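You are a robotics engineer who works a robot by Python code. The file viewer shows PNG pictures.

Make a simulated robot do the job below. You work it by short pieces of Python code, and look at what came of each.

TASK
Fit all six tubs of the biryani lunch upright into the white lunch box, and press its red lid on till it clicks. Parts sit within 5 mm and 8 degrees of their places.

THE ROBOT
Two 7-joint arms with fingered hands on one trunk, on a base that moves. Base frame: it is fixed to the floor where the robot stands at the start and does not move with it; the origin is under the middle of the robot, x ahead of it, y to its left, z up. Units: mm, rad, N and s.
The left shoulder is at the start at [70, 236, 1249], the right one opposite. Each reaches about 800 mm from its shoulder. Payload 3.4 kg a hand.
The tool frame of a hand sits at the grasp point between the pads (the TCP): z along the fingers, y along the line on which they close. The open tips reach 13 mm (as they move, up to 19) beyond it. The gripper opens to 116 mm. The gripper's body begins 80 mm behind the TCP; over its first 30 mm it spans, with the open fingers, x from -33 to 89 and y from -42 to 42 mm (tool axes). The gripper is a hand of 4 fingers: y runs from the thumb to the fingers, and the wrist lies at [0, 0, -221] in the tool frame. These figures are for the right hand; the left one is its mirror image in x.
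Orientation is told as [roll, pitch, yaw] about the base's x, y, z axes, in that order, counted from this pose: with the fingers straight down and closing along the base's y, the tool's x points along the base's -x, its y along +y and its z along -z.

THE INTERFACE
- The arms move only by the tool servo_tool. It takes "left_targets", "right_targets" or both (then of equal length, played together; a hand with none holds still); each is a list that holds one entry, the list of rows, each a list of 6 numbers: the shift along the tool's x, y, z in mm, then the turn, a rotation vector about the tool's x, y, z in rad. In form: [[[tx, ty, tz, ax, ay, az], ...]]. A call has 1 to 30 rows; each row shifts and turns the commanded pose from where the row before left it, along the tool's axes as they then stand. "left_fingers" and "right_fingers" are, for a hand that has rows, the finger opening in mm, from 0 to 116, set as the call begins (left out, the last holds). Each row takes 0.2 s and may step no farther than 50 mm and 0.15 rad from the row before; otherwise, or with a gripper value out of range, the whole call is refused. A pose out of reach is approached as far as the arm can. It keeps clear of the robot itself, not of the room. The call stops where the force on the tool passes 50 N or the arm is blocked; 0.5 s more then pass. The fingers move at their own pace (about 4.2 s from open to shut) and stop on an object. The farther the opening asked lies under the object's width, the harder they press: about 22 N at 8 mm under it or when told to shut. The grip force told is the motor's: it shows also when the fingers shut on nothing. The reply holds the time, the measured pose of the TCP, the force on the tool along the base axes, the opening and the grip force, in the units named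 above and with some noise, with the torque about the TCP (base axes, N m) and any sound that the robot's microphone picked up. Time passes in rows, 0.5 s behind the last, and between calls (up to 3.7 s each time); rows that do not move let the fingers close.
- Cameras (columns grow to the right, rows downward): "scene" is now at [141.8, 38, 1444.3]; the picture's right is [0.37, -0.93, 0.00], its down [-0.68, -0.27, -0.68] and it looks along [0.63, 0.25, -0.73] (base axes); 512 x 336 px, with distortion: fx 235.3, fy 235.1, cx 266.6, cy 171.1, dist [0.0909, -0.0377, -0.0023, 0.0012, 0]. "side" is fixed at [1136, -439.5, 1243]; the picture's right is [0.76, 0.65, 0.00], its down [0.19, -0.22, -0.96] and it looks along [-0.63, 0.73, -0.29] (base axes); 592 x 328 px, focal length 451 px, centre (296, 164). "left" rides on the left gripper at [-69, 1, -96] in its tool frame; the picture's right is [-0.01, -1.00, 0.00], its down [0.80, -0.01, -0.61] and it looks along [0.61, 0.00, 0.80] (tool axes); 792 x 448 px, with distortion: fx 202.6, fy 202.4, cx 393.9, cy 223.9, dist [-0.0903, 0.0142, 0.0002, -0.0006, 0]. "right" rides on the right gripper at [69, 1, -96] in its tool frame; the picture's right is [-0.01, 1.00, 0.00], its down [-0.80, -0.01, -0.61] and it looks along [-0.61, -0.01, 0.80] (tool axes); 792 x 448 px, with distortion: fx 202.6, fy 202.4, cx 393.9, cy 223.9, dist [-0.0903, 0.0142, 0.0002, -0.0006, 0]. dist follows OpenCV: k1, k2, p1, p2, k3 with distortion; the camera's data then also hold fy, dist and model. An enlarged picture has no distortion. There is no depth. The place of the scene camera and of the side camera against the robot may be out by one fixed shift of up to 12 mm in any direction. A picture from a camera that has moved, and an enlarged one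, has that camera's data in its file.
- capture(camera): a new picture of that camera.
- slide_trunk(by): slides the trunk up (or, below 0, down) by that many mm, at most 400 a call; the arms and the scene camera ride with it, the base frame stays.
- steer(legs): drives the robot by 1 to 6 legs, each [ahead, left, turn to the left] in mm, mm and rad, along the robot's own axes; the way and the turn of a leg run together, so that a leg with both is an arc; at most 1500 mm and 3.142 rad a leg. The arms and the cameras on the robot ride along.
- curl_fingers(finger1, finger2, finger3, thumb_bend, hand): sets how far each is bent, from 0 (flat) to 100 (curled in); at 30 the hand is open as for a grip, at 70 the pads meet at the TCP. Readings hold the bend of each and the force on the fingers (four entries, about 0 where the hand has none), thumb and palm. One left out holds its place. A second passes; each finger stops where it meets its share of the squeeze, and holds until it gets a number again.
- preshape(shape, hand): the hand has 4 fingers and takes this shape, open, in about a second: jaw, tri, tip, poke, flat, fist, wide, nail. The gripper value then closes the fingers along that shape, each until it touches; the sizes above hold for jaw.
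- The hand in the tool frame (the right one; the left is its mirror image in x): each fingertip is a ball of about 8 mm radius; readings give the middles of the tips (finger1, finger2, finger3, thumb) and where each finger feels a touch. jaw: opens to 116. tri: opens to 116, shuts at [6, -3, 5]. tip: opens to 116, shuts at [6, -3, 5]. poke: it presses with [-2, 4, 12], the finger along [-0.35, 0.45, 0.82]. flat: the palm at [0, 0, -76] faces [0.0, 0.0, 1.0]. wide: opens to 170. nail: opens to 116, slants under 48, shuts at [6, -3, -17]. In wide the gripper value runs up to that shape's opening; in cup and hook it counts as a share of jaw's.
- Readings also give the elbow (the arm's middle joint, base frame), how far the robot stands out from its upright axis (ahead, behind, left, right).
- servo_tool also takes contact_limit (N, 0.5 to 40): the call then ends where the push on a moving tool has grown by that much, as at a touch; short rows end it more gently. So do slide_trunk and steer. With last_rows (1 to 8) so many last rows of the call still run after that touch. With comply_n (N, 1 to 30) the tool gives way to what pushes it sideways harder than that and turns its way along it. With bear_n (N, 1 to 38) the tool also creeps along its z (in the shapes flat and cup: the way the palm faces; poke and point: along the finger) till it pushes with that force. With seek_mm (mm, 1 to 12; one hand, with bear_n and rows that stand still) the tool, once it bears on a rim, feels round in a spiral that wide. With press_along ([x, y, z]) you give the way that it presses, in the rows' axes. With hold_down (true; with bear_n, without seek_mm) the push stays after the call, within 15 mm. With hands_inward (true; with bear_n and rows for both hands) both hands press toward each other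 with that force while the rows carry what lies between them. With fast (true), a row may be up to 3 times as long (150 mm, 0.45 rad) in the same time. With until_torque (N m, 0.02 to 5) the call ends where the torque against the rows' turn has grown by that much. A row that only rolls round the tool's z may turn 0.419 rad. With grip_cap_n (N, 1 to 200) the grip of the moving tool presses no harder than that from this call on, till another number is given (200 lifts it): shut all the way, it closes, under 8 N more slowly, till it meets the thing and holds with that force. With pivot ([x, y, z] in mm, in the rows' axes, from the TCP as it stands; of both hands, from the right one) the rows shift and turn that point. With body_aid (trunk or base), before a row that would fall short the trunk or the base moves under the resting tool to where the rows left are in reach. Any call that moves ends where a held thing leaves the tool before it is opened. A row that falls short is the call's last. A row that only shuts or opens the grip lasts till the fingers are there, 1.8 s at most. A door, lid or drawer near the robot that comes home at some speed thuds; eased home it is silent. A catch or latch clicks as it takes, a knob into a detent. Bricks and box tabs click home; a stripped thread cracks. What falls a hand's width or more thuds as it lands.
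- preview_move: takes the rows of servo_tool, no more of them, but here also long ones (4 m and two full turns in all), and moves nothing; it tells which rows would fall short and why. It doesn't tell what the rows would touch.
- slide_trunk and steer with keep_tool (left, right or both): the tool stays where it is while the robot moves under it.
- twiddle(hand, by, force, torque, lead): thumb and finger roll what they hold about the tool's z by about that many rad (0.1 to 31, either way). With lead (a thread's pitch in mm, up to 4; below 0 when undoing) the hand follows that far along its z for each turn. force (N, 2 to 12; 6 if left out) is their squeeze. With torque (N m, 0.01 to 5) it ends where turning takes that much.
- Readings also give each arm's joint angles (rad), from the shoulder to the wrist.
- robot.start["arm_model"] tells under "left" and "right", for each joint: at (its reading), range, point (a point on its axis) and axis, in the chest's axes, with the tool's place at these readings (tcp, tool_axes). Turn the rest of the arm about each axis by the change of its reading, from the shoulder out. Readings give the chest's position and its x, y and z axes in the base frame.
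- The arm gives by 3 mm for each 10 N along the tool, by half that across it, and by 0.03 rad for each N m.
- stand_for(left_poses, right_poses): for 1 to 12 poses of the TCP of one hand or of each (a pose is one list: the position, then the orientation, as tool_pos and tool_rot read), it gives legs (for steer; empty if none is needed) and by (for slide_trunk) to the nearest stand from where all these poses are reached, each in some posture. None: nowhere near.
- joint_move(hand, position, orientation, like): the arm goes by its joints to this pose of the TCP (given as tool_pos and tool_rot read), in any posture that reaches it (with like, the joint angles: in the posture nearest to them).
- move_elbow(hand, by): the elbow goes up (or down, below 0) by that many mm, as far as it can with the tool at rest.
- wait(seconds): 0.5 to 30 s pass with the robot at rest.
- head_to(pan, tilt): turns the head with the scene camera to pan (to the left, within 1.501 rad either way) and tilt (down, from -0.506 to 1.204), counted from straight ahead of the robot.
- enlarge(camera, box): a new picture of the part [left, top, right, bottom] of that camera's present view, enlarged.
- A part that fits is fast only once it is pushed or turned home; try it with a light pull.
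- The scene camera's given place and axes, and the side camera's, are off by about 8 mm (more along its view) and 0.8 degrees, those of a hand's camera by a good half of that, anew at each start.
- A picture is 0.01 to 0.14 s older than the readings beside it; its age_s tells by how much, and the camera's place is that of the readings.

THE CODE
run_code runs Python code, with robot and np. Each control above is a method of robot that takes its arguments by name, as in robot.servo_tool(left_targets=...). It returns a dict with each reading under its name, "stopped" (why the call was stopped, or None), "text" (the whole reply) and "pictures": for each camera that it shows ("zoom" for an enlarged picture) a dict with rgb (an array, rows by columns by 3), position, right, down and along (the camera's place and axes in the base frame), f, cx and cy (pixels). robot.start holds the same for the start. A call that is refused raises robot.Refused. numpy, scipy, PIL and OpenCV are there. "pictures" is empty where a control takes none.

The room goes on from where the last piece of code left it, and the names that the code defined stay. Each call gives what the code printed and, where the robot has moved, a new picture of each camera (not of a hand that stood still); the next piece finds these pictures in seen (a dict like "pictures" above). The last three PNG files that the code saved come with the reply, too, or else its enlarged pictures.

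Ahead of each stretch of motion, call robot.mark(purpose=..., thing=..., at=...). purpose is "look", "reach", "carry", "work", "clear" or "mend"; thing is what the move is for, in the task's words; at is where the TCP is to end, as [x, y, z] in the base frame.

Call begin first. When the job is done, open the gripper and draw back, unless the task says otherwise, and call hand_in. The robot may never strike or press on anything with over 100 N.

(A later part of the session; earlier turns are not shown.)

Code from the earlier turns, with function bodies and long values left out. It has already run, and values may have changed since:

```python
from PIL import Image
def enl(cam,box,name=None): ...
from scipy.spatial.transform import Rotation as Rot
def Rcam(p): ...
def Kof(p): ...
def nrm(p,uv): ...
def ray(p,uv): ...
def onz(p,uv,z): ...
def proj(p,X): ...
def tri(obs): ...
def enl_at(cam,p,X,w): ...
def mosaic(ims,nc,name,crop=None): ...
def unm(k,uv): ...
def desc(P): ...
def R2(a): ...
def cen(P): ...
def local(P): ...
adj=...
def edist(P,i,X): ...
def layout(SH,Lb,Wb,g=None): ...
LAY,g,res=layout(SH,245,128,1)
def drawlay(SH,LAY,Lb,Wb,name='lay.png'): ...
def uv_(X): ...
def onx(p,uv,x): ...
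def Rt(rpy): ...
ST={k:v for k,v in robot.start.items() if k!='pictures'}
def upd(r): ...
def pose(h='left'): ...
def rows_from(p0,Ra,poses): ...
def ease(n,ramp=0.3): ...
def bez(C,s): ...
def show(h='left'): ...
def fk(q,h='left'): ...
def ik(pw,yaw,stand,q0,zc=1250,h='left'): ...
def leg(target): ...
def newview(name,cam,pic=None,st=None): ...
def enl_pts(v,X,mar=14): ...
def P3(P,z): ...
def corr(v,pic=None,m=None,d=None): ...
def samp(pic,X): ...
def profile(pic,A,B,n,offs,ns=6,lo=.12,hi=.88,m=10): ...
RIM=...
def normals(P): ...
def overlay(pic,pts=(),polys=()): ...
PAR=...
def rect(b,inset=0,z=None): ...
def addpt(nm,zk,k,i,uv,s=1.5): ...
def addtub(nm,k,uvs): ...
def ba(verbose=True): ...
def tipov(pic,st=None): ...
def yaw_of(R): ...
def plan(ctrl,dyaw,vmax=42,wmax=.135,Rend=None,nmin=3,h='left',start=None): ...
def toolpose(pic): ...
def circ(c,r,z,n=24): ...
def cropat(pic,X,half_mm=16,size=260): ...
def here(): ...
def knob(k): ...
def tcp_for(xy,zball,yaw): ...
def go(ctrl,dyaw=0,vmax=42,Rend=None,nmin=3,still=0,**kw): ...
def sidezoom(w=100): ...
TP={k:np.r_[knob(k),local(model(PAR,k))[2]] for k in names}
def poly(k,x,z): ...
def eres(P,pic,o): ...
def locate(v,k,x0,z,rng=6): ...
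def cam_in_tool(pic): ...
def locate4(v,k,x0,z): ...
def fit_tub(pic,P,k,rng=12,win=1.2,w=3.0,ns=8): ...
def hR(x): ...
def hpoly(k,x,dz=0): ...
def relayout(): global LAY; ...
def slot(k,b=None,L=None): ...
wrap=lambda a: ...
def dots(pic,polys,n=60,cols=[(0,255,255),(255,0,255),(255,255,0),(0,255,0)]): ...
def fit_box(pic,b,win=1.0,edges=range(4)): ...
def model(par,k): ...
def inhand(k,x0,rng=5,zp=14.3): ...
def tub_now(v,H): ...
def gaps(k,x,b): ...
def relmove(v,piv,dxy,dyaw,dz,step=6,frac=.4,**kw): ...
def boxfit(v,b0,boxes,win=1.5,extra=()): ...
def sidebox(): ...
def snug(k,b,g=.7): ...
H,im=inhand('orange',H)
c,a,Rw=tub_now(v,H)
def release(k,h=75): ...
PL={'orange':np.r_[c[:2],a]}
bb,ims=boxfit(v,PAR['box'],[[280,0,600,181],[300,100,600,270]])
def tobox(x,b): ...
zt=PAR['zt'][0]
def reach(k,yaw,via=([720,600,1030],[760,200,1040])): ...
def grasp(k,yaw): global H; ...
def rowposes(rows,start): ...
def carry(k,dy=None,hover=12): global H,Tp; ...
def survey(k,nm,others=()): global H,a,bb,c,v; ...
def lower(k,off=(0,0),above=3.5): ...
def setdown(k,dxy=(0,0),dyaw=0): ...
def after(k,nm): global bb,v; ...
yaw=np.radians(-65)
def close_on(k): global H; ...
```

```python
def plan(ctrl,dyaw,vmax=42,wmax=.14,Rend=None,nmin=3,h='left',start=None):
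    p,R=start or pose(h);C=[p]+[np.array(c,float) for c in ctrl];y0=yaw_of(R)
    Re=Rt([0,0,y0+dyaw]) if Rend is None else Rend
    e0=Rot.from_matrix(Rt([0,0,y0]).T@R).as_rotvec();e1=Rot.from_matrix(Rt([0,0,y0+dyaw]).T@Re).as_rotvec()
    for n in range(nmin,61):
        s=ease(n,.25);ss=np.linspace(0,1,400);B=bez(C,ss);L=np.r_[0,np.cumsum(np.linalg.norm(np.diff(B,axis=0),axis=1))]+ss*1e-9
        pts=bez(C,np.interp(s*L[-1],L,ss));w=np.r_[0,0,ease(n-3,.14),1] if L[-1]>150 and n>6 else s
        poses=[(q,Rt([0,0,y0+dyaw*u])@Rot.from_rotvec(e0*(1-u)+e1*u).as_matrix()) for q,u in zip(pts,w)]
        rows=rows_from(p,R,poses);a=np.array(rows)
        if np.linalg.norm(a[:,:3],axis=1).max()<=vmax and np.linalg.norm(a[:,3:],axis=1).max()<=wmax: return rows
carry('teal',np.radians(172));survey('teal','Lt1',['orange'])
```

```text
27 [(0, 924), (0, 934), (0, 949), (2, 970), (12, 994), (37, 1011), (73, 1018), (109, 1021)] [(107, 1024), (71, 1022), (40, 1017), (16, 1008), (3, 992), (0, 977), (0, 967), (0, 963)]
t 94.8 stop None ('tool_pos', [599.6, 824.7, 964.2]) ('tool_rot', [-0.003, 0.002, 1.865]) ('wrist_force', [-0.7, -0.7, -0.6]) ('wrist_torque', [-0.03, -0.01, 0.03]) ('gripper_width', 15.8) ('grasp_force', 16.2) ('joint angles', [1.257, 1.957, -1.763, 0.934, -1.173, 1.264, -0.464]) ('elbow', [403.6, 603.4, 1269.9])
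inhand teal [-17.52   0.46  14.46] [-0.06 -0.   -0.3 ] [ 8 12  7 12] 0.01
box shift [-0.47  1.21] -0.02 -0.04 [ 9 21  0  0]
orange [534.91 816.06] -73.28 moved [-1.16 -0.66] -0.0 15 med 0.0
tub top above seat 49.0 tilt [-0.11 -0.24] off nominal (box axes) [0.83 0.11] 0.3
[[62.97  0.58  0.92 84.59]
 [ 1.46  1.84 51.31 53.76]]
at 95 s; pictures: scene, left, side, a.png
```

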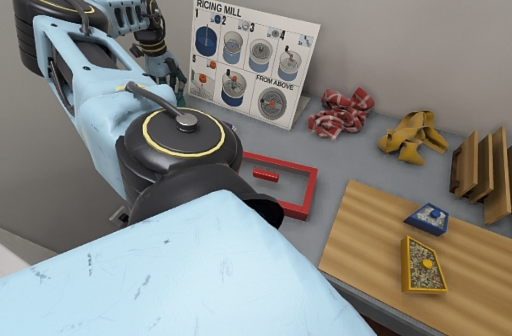

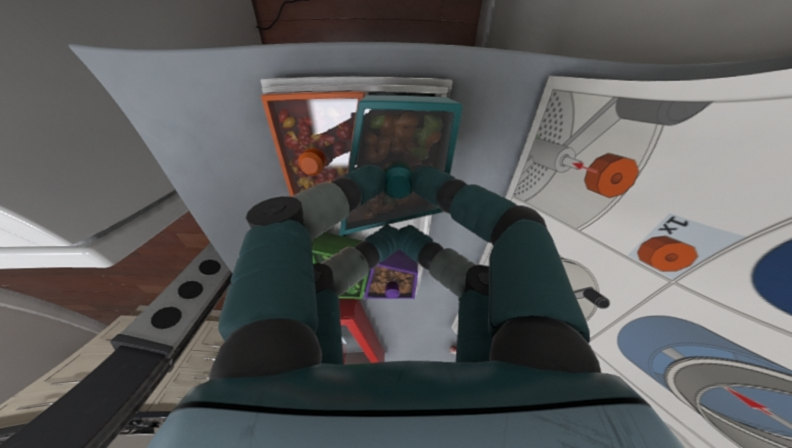

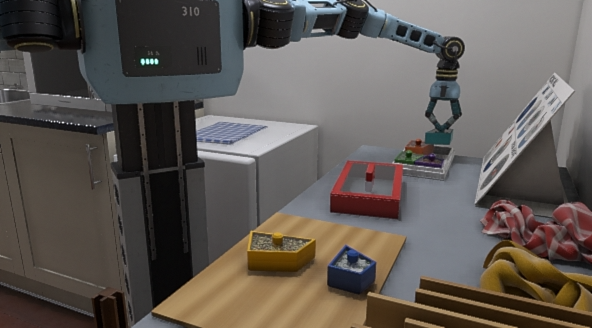

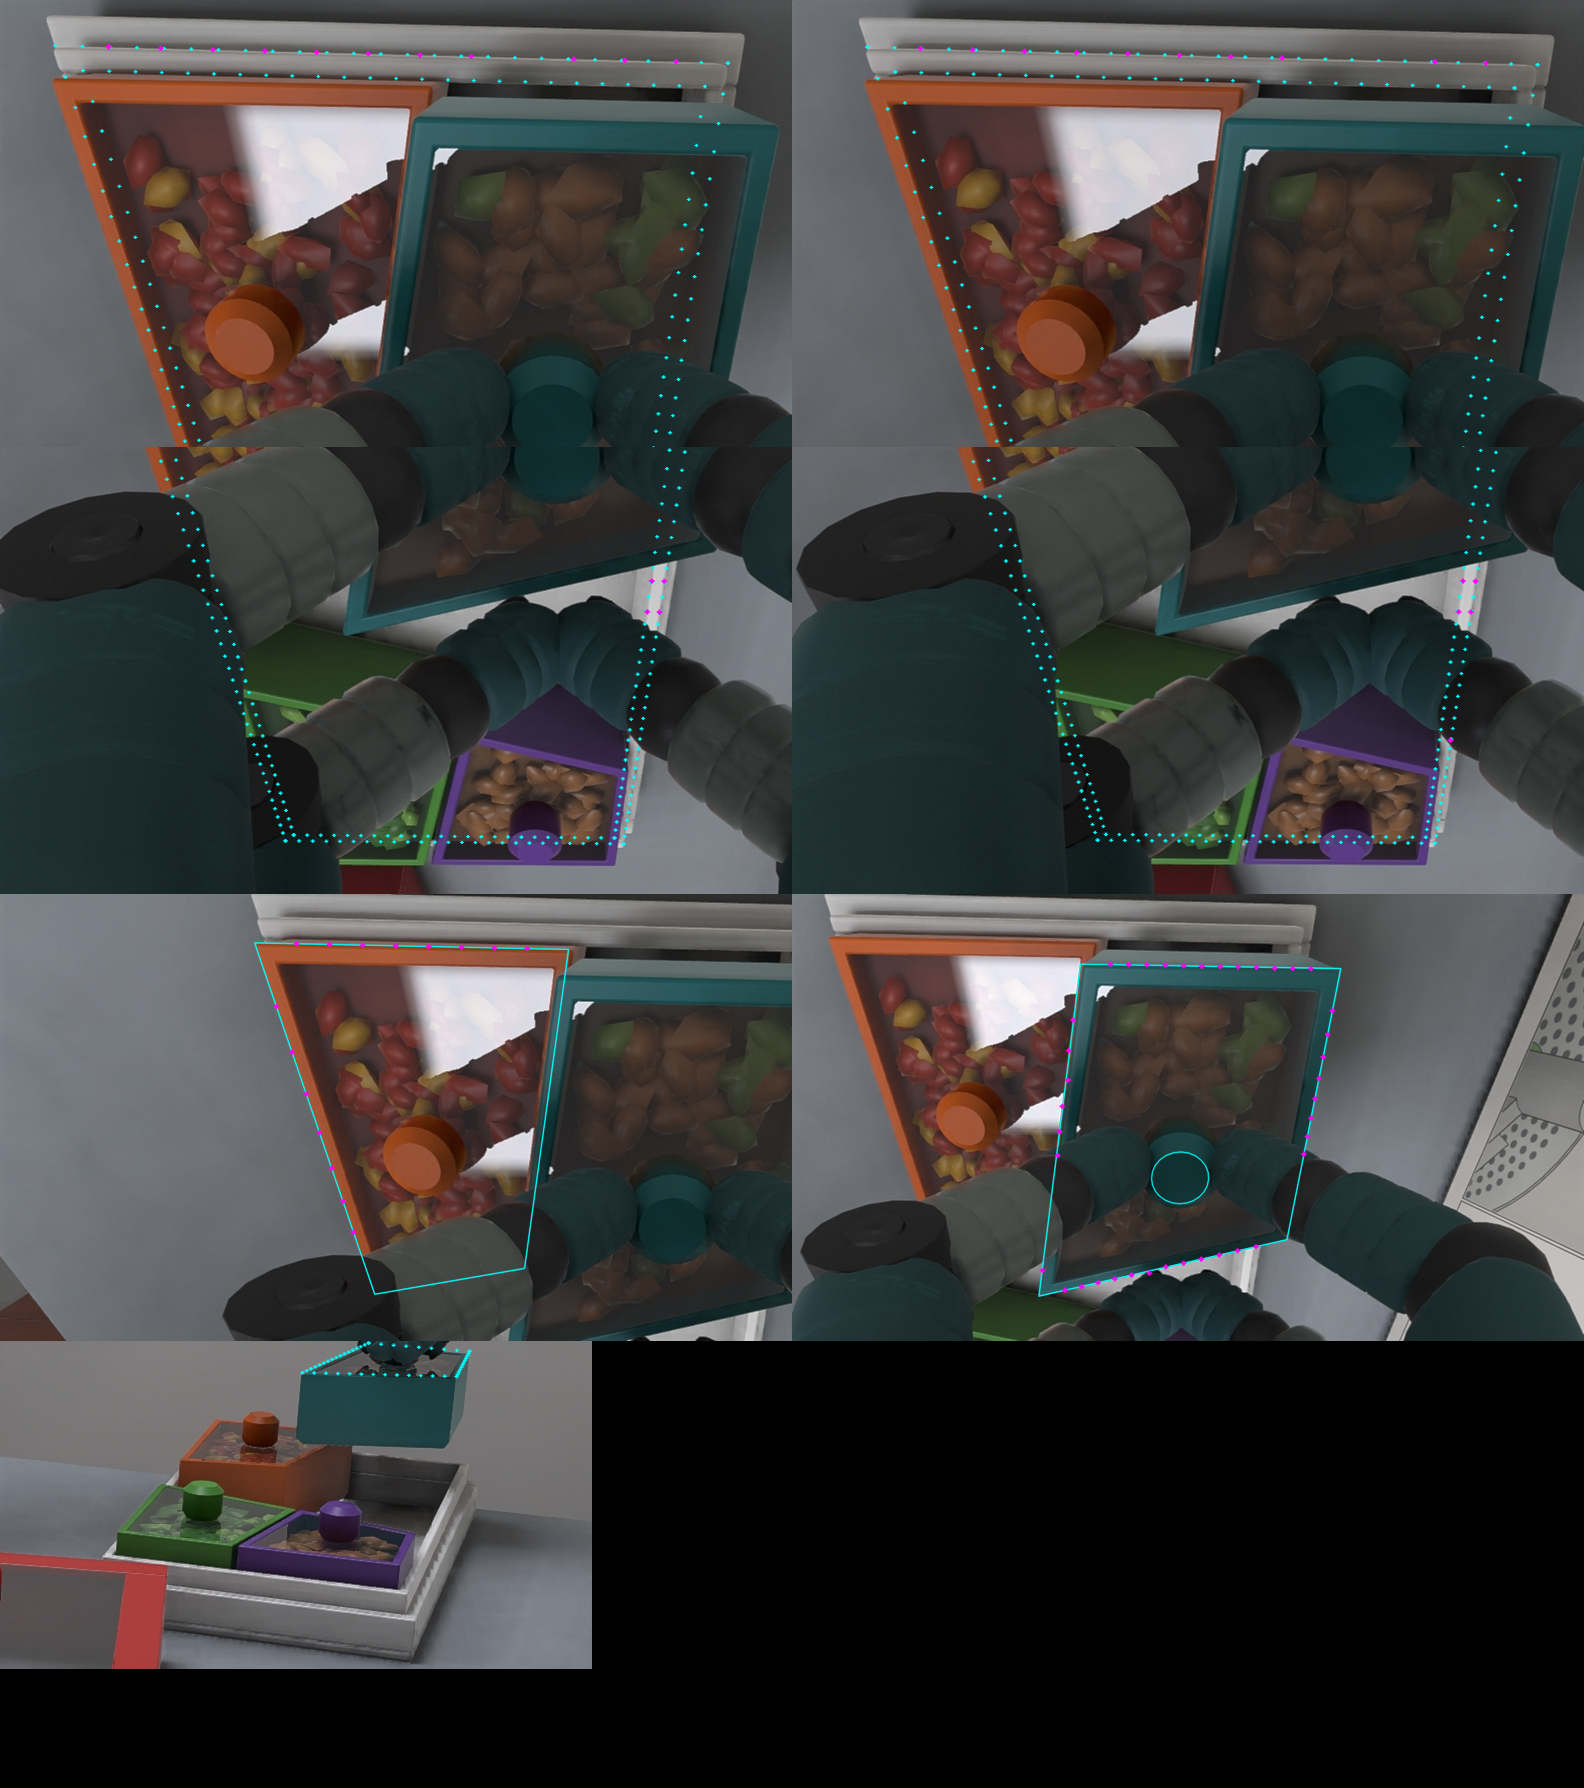

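```python
r=lower('teal',(-.5,.7));survey('teal','Lt2',['orange'])
```

```text
t 97.3 stop None ('tool_pos', [599.1, 824.2, 918.4]) ('tool_rot', [-0.002, 0.002, 1.865]) ('wrist_force', [-0.6, -0.6, -0.9]) ('wrist_torque', [-0.04, 0.0, 0.01]) ('gripper_width', 15.8) ('grasp_force', 15.8) ('joint angles', [1.316, 1.881, -1.976, 0.866, -1.054, 1.15, -0.511]) ('elbow', [420.3, 603.2, 1250.7])
[]
inhand teal [-17.5    0.38  14.68] [-0.25 -0.07  0.03] [ 8 12  6 12] 0.01
box shift [-0.6   1.48] 0.02 -0.23 [23 31  0  0]
orange [535.93 816.6 ] -73.34 moved [ 0.04 -0.35] -0.1 18 med 0.05
tub top above seat 2.8 tilt [-0.18  0.11] off nominal (box axes) [ 0.1  -0.23] 0.05
[[63.84  1.44  1.57 85.15]
 [ 1.24  1.34 50.81 53.89]]
at 97 s; pictures: scene, left, side, a.png
```

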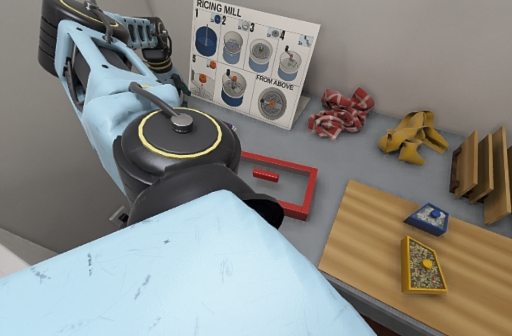

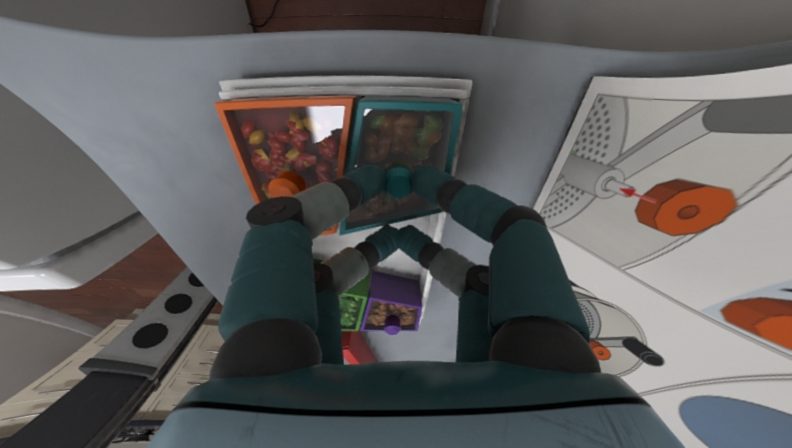

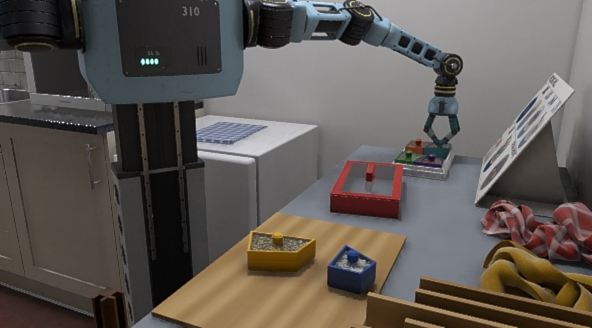

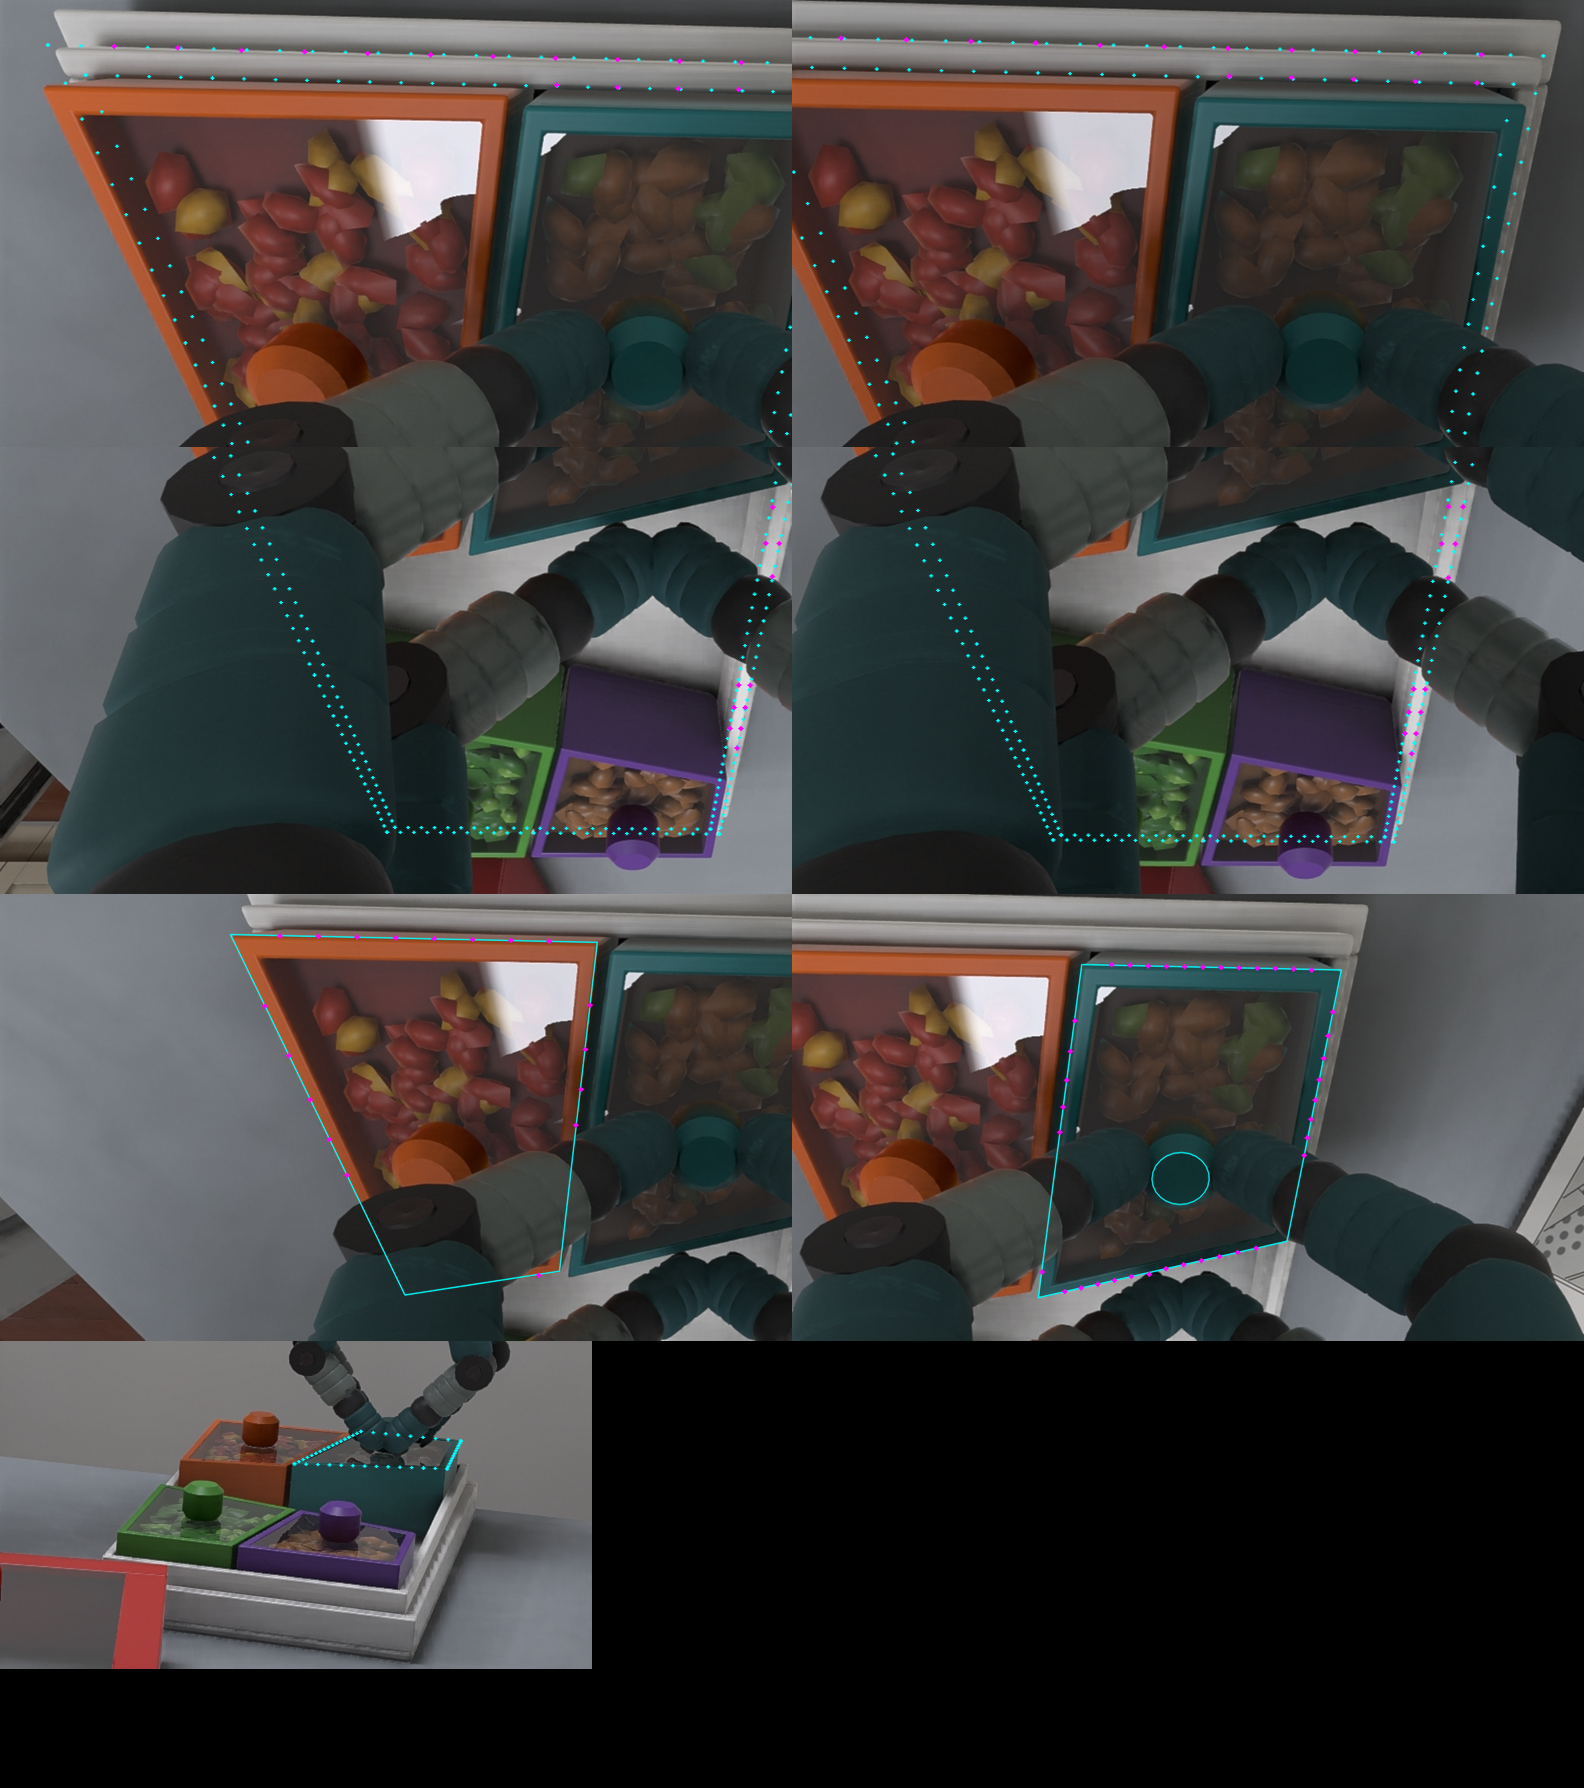

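```python
if setdown('teal',(.9,-.2)):
    release('teal');after('teal','Lt3')
```

```text
t 98.8 stop stopped in row 4 (left hand): the force on the tool changed by as much as was asked; the commanded pose now lies on the row's line, as far along as the tool got ('tool_pos', [599.6, 822.6, 916.8]) ('tool_rot', [-0.002, 0.001, 1.865]) ('wrist_force', [-0.4, 0.7, -0.8]) ('wrist_torque', [0.0, -0.03, -0.05]) ('gripper_width', 15.8) ('grasp_force', 15.7) ('joint angles', [1.316, 1.876, -1.986, 0.864, -1.047, 1.141, -0.511]) ('elbow', [419.9, 600.4, 1250.8])
["stopped in row 4 (left hand): the force on the tool changed by as much as was asked; the commanded pose now lies on the row's line, as far along as the tool got"]
tub top 902.1225506572152 901.267980390307
t 101.9 stop None ('tool_pos', [599.7, 823.5, 991.5]) ('tool_rot', [-0.002, -0.001, 1.857]) ('wrist_force', [0.3, -0.6, 0.1]) ('wrist_torque', [0.01, 0.0, 0.03]) ('gripper_width', 40.1) ('grasp_force', 0.1) ('joint angles', [1.175, 1.993, -1.639, 0.967, -1.185, 1.316, -0.456]) ('elbow', [400.5, 603.3, 1281.8])
box shift [1.29 1.75] -0.07 0.12 [49 34  0  0]
orange [534.77 816.12] -73.44 moved [-3.11 -1.18] -0.1 15 med 0.1
   off nominal [1.13 4.24] 0.01
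purple [641.2  678.93] 106.7 moved [-2.93 -1.71] 0.28 32 med 0.17
   off nominal [-1.71  2.19] 0.19
green [578.51 669.78] 286.29 moved [-2.47 -1.89] -0.34 19 med 0.04
   off nominal [-2.21  3.2 ] -0.15
teal [593.33 840.93] 106.91 moved [-2.73 -0.92] 0.37 31 med 0.1
   off nominal [-0.11  2.88] 0.37
at 102 s; pictures: scene, left, side, a.png
```

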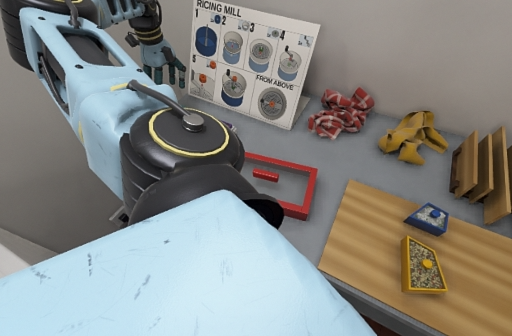

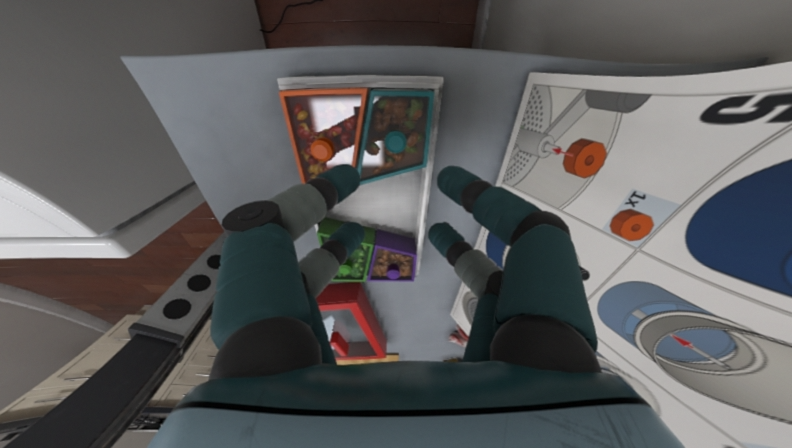

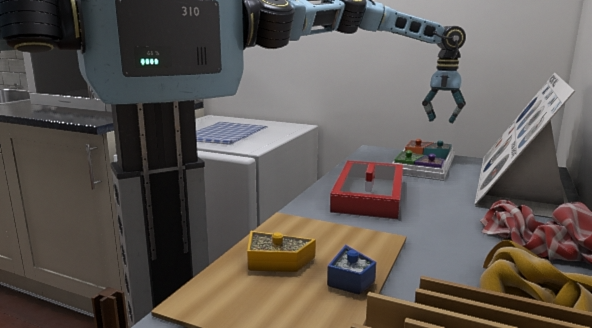

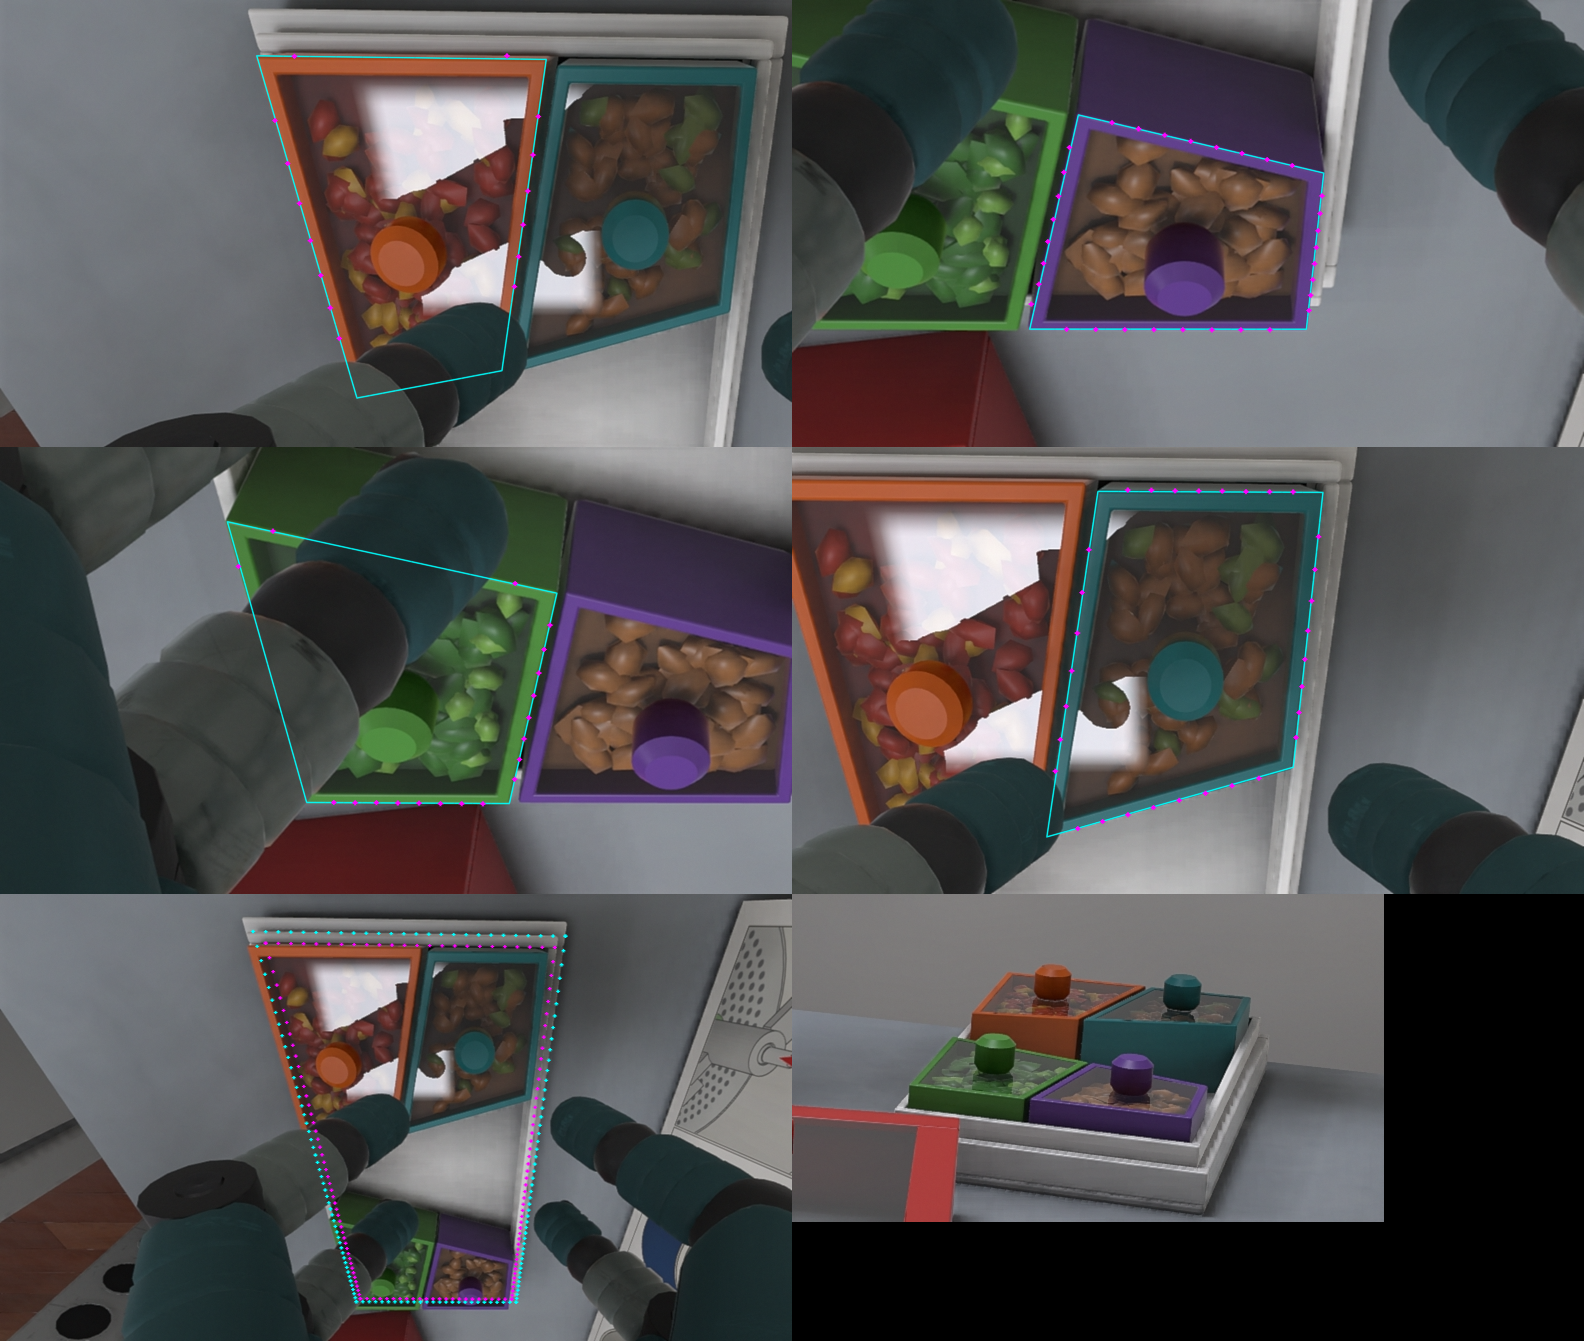

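```python
PL['teal'][:2]=LAY['teal'][:2]+[.6,-.3];PL['teal'][2]=LAY['teal'][2]+.003
PAR['box'][:2]+=[-.3,.2]
yaw=np.radians(108);reach('yellow',yaw,via=([700,600,1015],[760,250,1025]))
grasp('yellow',yaw)
```

```text
t 108.1 stop None ('tool_pos', [679.7, 25.4, 947.6]) ('tool_rot', [0.004, 0.0, 1.883]) ('wrist_force', [0.3, -0.2, 0.0]) ('wrist_torque', [-0.01, 0.01, 0.0]) ('gripper_width', 40.1) ('grasp_force', 0.0) ('joint angles', [1.147, 0.422, -1.318, 1.689, -1.944, 1.677, 1.848]) ('elbow', [644.0, 332.1, 1147.2])
26 rows ["left joints allow a turn about the tool's z of: [4.887, -1.396]"]
yellow [673.35  46.7 ] -154.55 moved [1.63 1.5 ] 0.05 28 med 0.01
[673.35  46.66  -2.7  905.75]
t 110.1 stop None ('tool_pos', [679.3, 26.7, 918.7]) ('tool_rot', [-0.007, 0.002, 1.886]) ('wrist_force', [-0.1, 0.1, 0.2]) ('wrist_torque', [-0.03, 0.03, 0.07]) ('gripper_width', 40.1) ('grasp_force', 0.1) ('joint angles', [1.105, 0.421, -1.356, 1.672, -1.998, 1.621, 1.847]) ('elbow', [638.1, 332.2, 1133.8])
8 rows ["left joints allow a turn about the tool's z of: [4.887, -1.396]"]
yellow [672.2   46.94] -154.36 moved [-1.15  0.24] 0.19 26 med 0.08
knob in tool [-19.16   0.52  13.64] 905.5858509629805
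t 112.3 stop None ('tool_pos', [678.8, 27.1, 918.5]) ('tool_rot', [-0.007, 0.003, 1.886]) ('wrist_force', [0.5, -0.5, 1.1]) ('wrist_torque', [0.0, -0.02, -0.01]) ('gripper_width', 14.2) ('grasp_force', 16.0) ('joint angles', [1.105, 0.422, -1.356, 1.676, -1.998, 1.621, 1.848]) ('elbow', [636.4, 331.8, 1134.3])
{'finger forces': [14.0, 0.0, 0.1, 0.0, 14.1, 0.1], 'touch': [[-18.5, 8.9, 4.6], None, None, [-19.1, -9.2, 4.0]]}
inhand yellow [-18.96   0.43  13.64] [-261.29   -0.26   -0.44] [12  6  6 11] 0.04
at 112 s; pictures: scene, left, side, a.png
```

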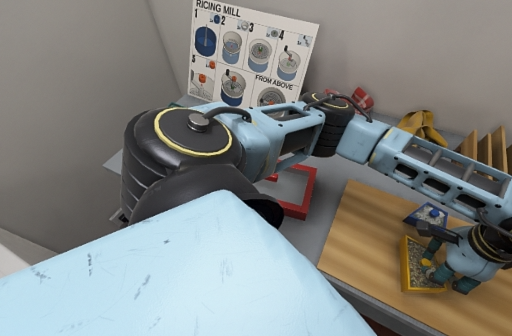

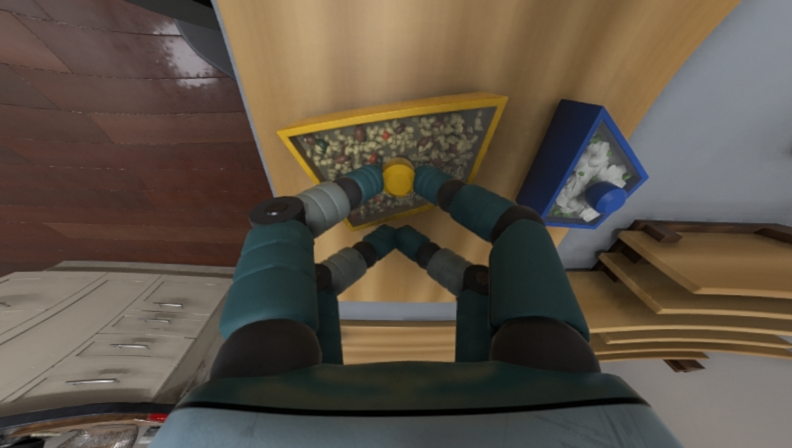

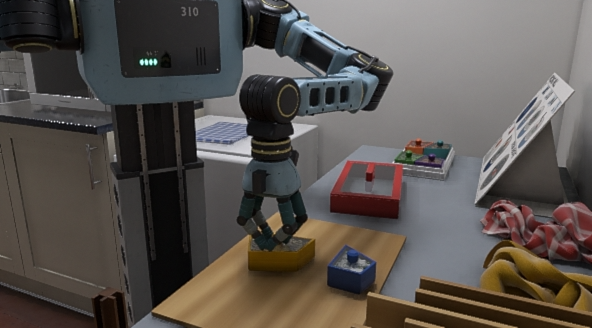

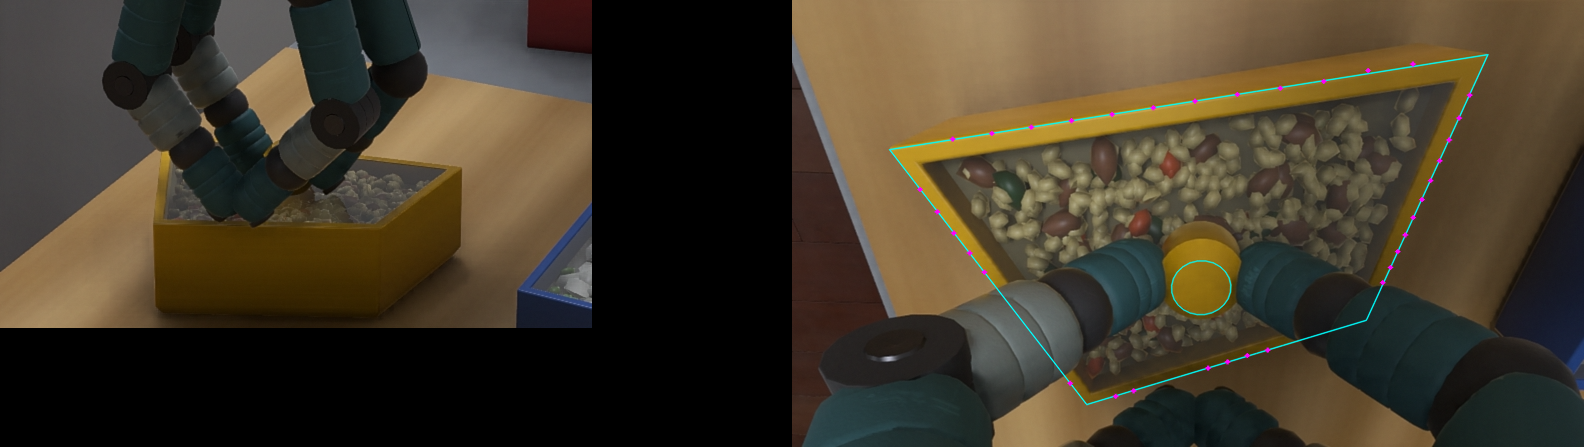

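```python
_locate=locate;NB={}
def locate(v,k,x0,z,rng=6):
    x,im=_locate(v,k,x0,z,rng);NB[k]=x;return x,im
def nbgaps(k,x=None):
    P=poly(k,np.r_[c[:2],a] if x is None else x,0)[:,:2]
    for a_,i,b_,j in adj:
        if b_==k: a_,i,b_,j=b_,j,a_,i
        if a_==k and b_ in PL and b_ in NB: print('gap to',b_,edist(poly(b_,NB[b_],0)[:,:2],j,P[[i,(i+1)%4]]))
carry('yellow',np.radians(-99));NB={};survey('yellow','Ly1',['purple','teal']);nbgaps('yellow');print('at nominal');nbgaps('yellow',slot('yellow',bb))
```

```text
24 [(0, 925), (0, 938), (2, 960), (14, 985), (45, 1004), (87, 1014), (133, 1018), (178, 1020)] [(156, 1024), (111, 1024), (67, 1021), (31, 1015), (7, 1001), (0, 981), (0, 967), (0, 961)]
t 118.3 stop None ('tool_pos', [598.7, 753.2, 962.6]) ('tool_rot', [0.0, 0.011, 0.135]) ('wrist_force', [0.0, 0.6, -0.2]) ('wrist_torque', [0.01, 0.0, -0.02]) ('gripper_width', 14.1) ('grasp_force', 15.8) ('joint angles', [1.244, 2.143, -1.7, 1.4, -1.316, 1.218, -1.899]) ('elbow', [355.2, 602.5, 1284.0])
inhand yellow [-19.29  -0.01  13.53] [-261.24   -0.12    0.01] [12  6  4 11] 0.03
box shift [-0.13 -0.04] 0.01 -0.03 [23  0  0  0]
purple [641.33 678.43] 106.81 moved [-1.19 -0.7 ] 0.3 21 med 0.14
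teal [593.77 840.09] 106.59 moved [-0.57 -0.84] -0.2 20 med 0.06
tub top above seat 46.5 tilt [0.58 0.14] off nominal (box axes) [-1.57  1.4 ] 0.04
[[57.2  67.22 88.49 74.52]
 [ 2.96  2.94 52.01 56.19]]
gap to purple [1.06 0.84]
gap to teal [2.78 2.78]
at nominal
gap to purple [2.99 2.73]
gap to teal [1.72 1.67]
at 118 s; pictures: scene, left, side, a.png
```

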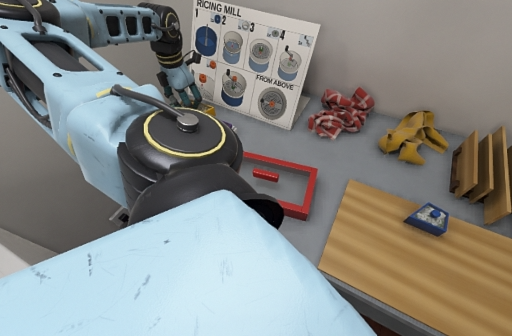

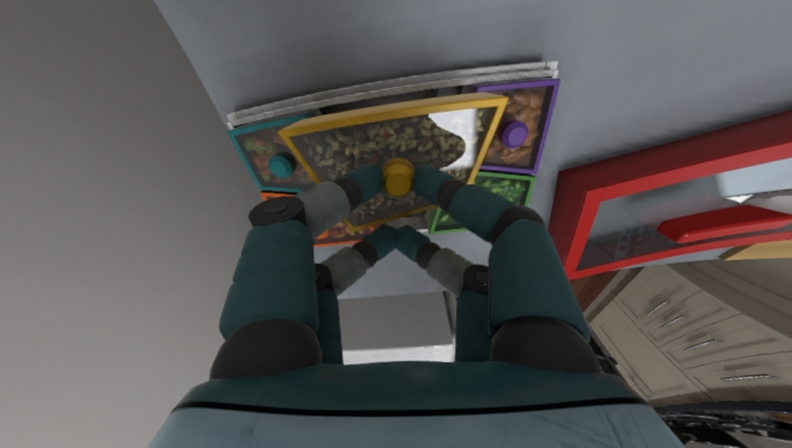

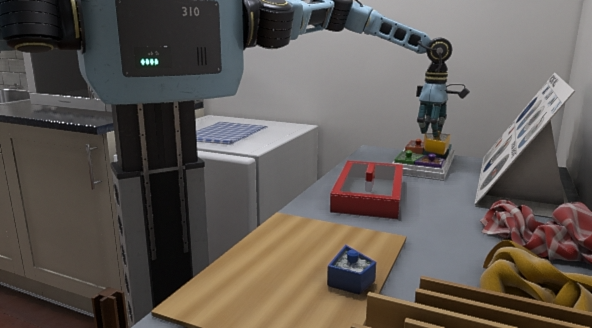

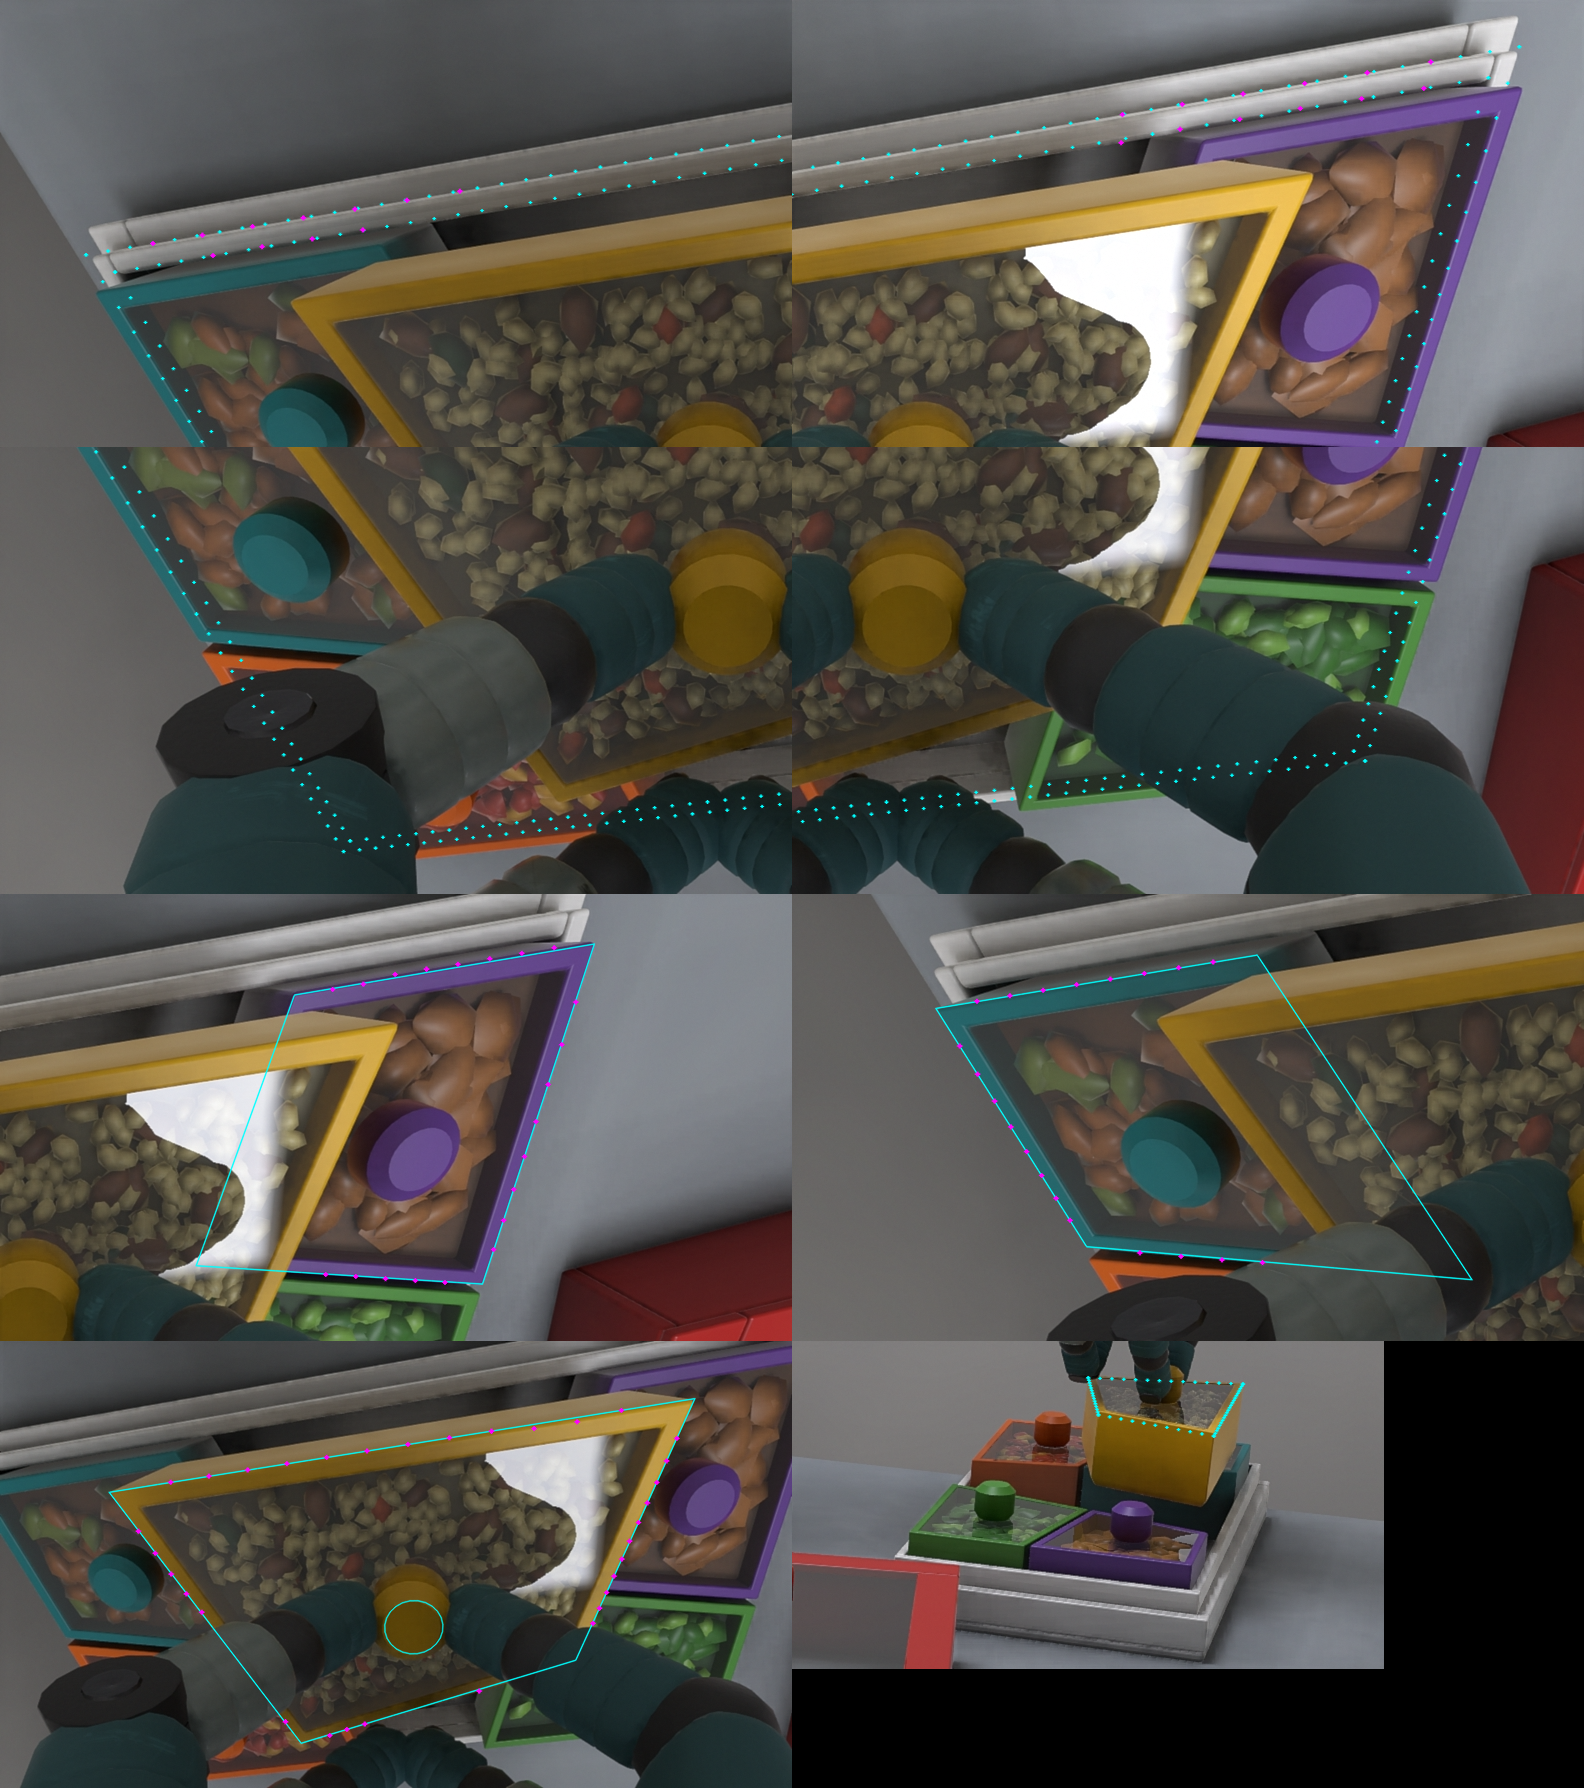

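```python
r=lower('yellow',(-.6,.4));NB={};survey('yellow','Ly2',['purple','teal']);nbgaps('yellow')
```

```text
t 120.6 stop None ('tool_pos', [600.9, 753.9, 918.1]) ('tool_rot', [-0.002, 0.011, 0.135]) ('wrist_force', [-0.3, -0.6, -0.7]) ('wrist_torque', [0.0, 0.0, 0.0]) ('gripper_width', 14.1) ('grasp_force', 15.9) ('joint angles', [1.267, 2.073, -1.84, 1.339, -1.281, 1.103, -1.92]) ('elbow', [372.2, 601.8, 1273.4])
[]
inhand yellow [-19.2    0.13  13.41] [-261.48   -0.04    0.36] [12  6  6 10] 0.04
box shift [0.2  0.06] 0.0 1.25 [35  0  7  0]
purple [641.86 678.82] 106.55 moved [-0.98 -0.4 ] 0.06 28 med 0.16
teal [594.31 839.12] 106.38 moved [-0.37 -1.91] -0.4 23 med 0.11
tub top above seat 2.9 tilt [0.95 0.3 ] off nominal (box axes) [-0.72  0.19] -0.17
[[57.94 66.48 87.5  75.45]
 [ 1.95  1.52 53.36 55.11]]
gap to purple [1.82 1.64]
gap to teal [1.42 1.41]
at 121 s; pictures: scene, left, side, a.png
```

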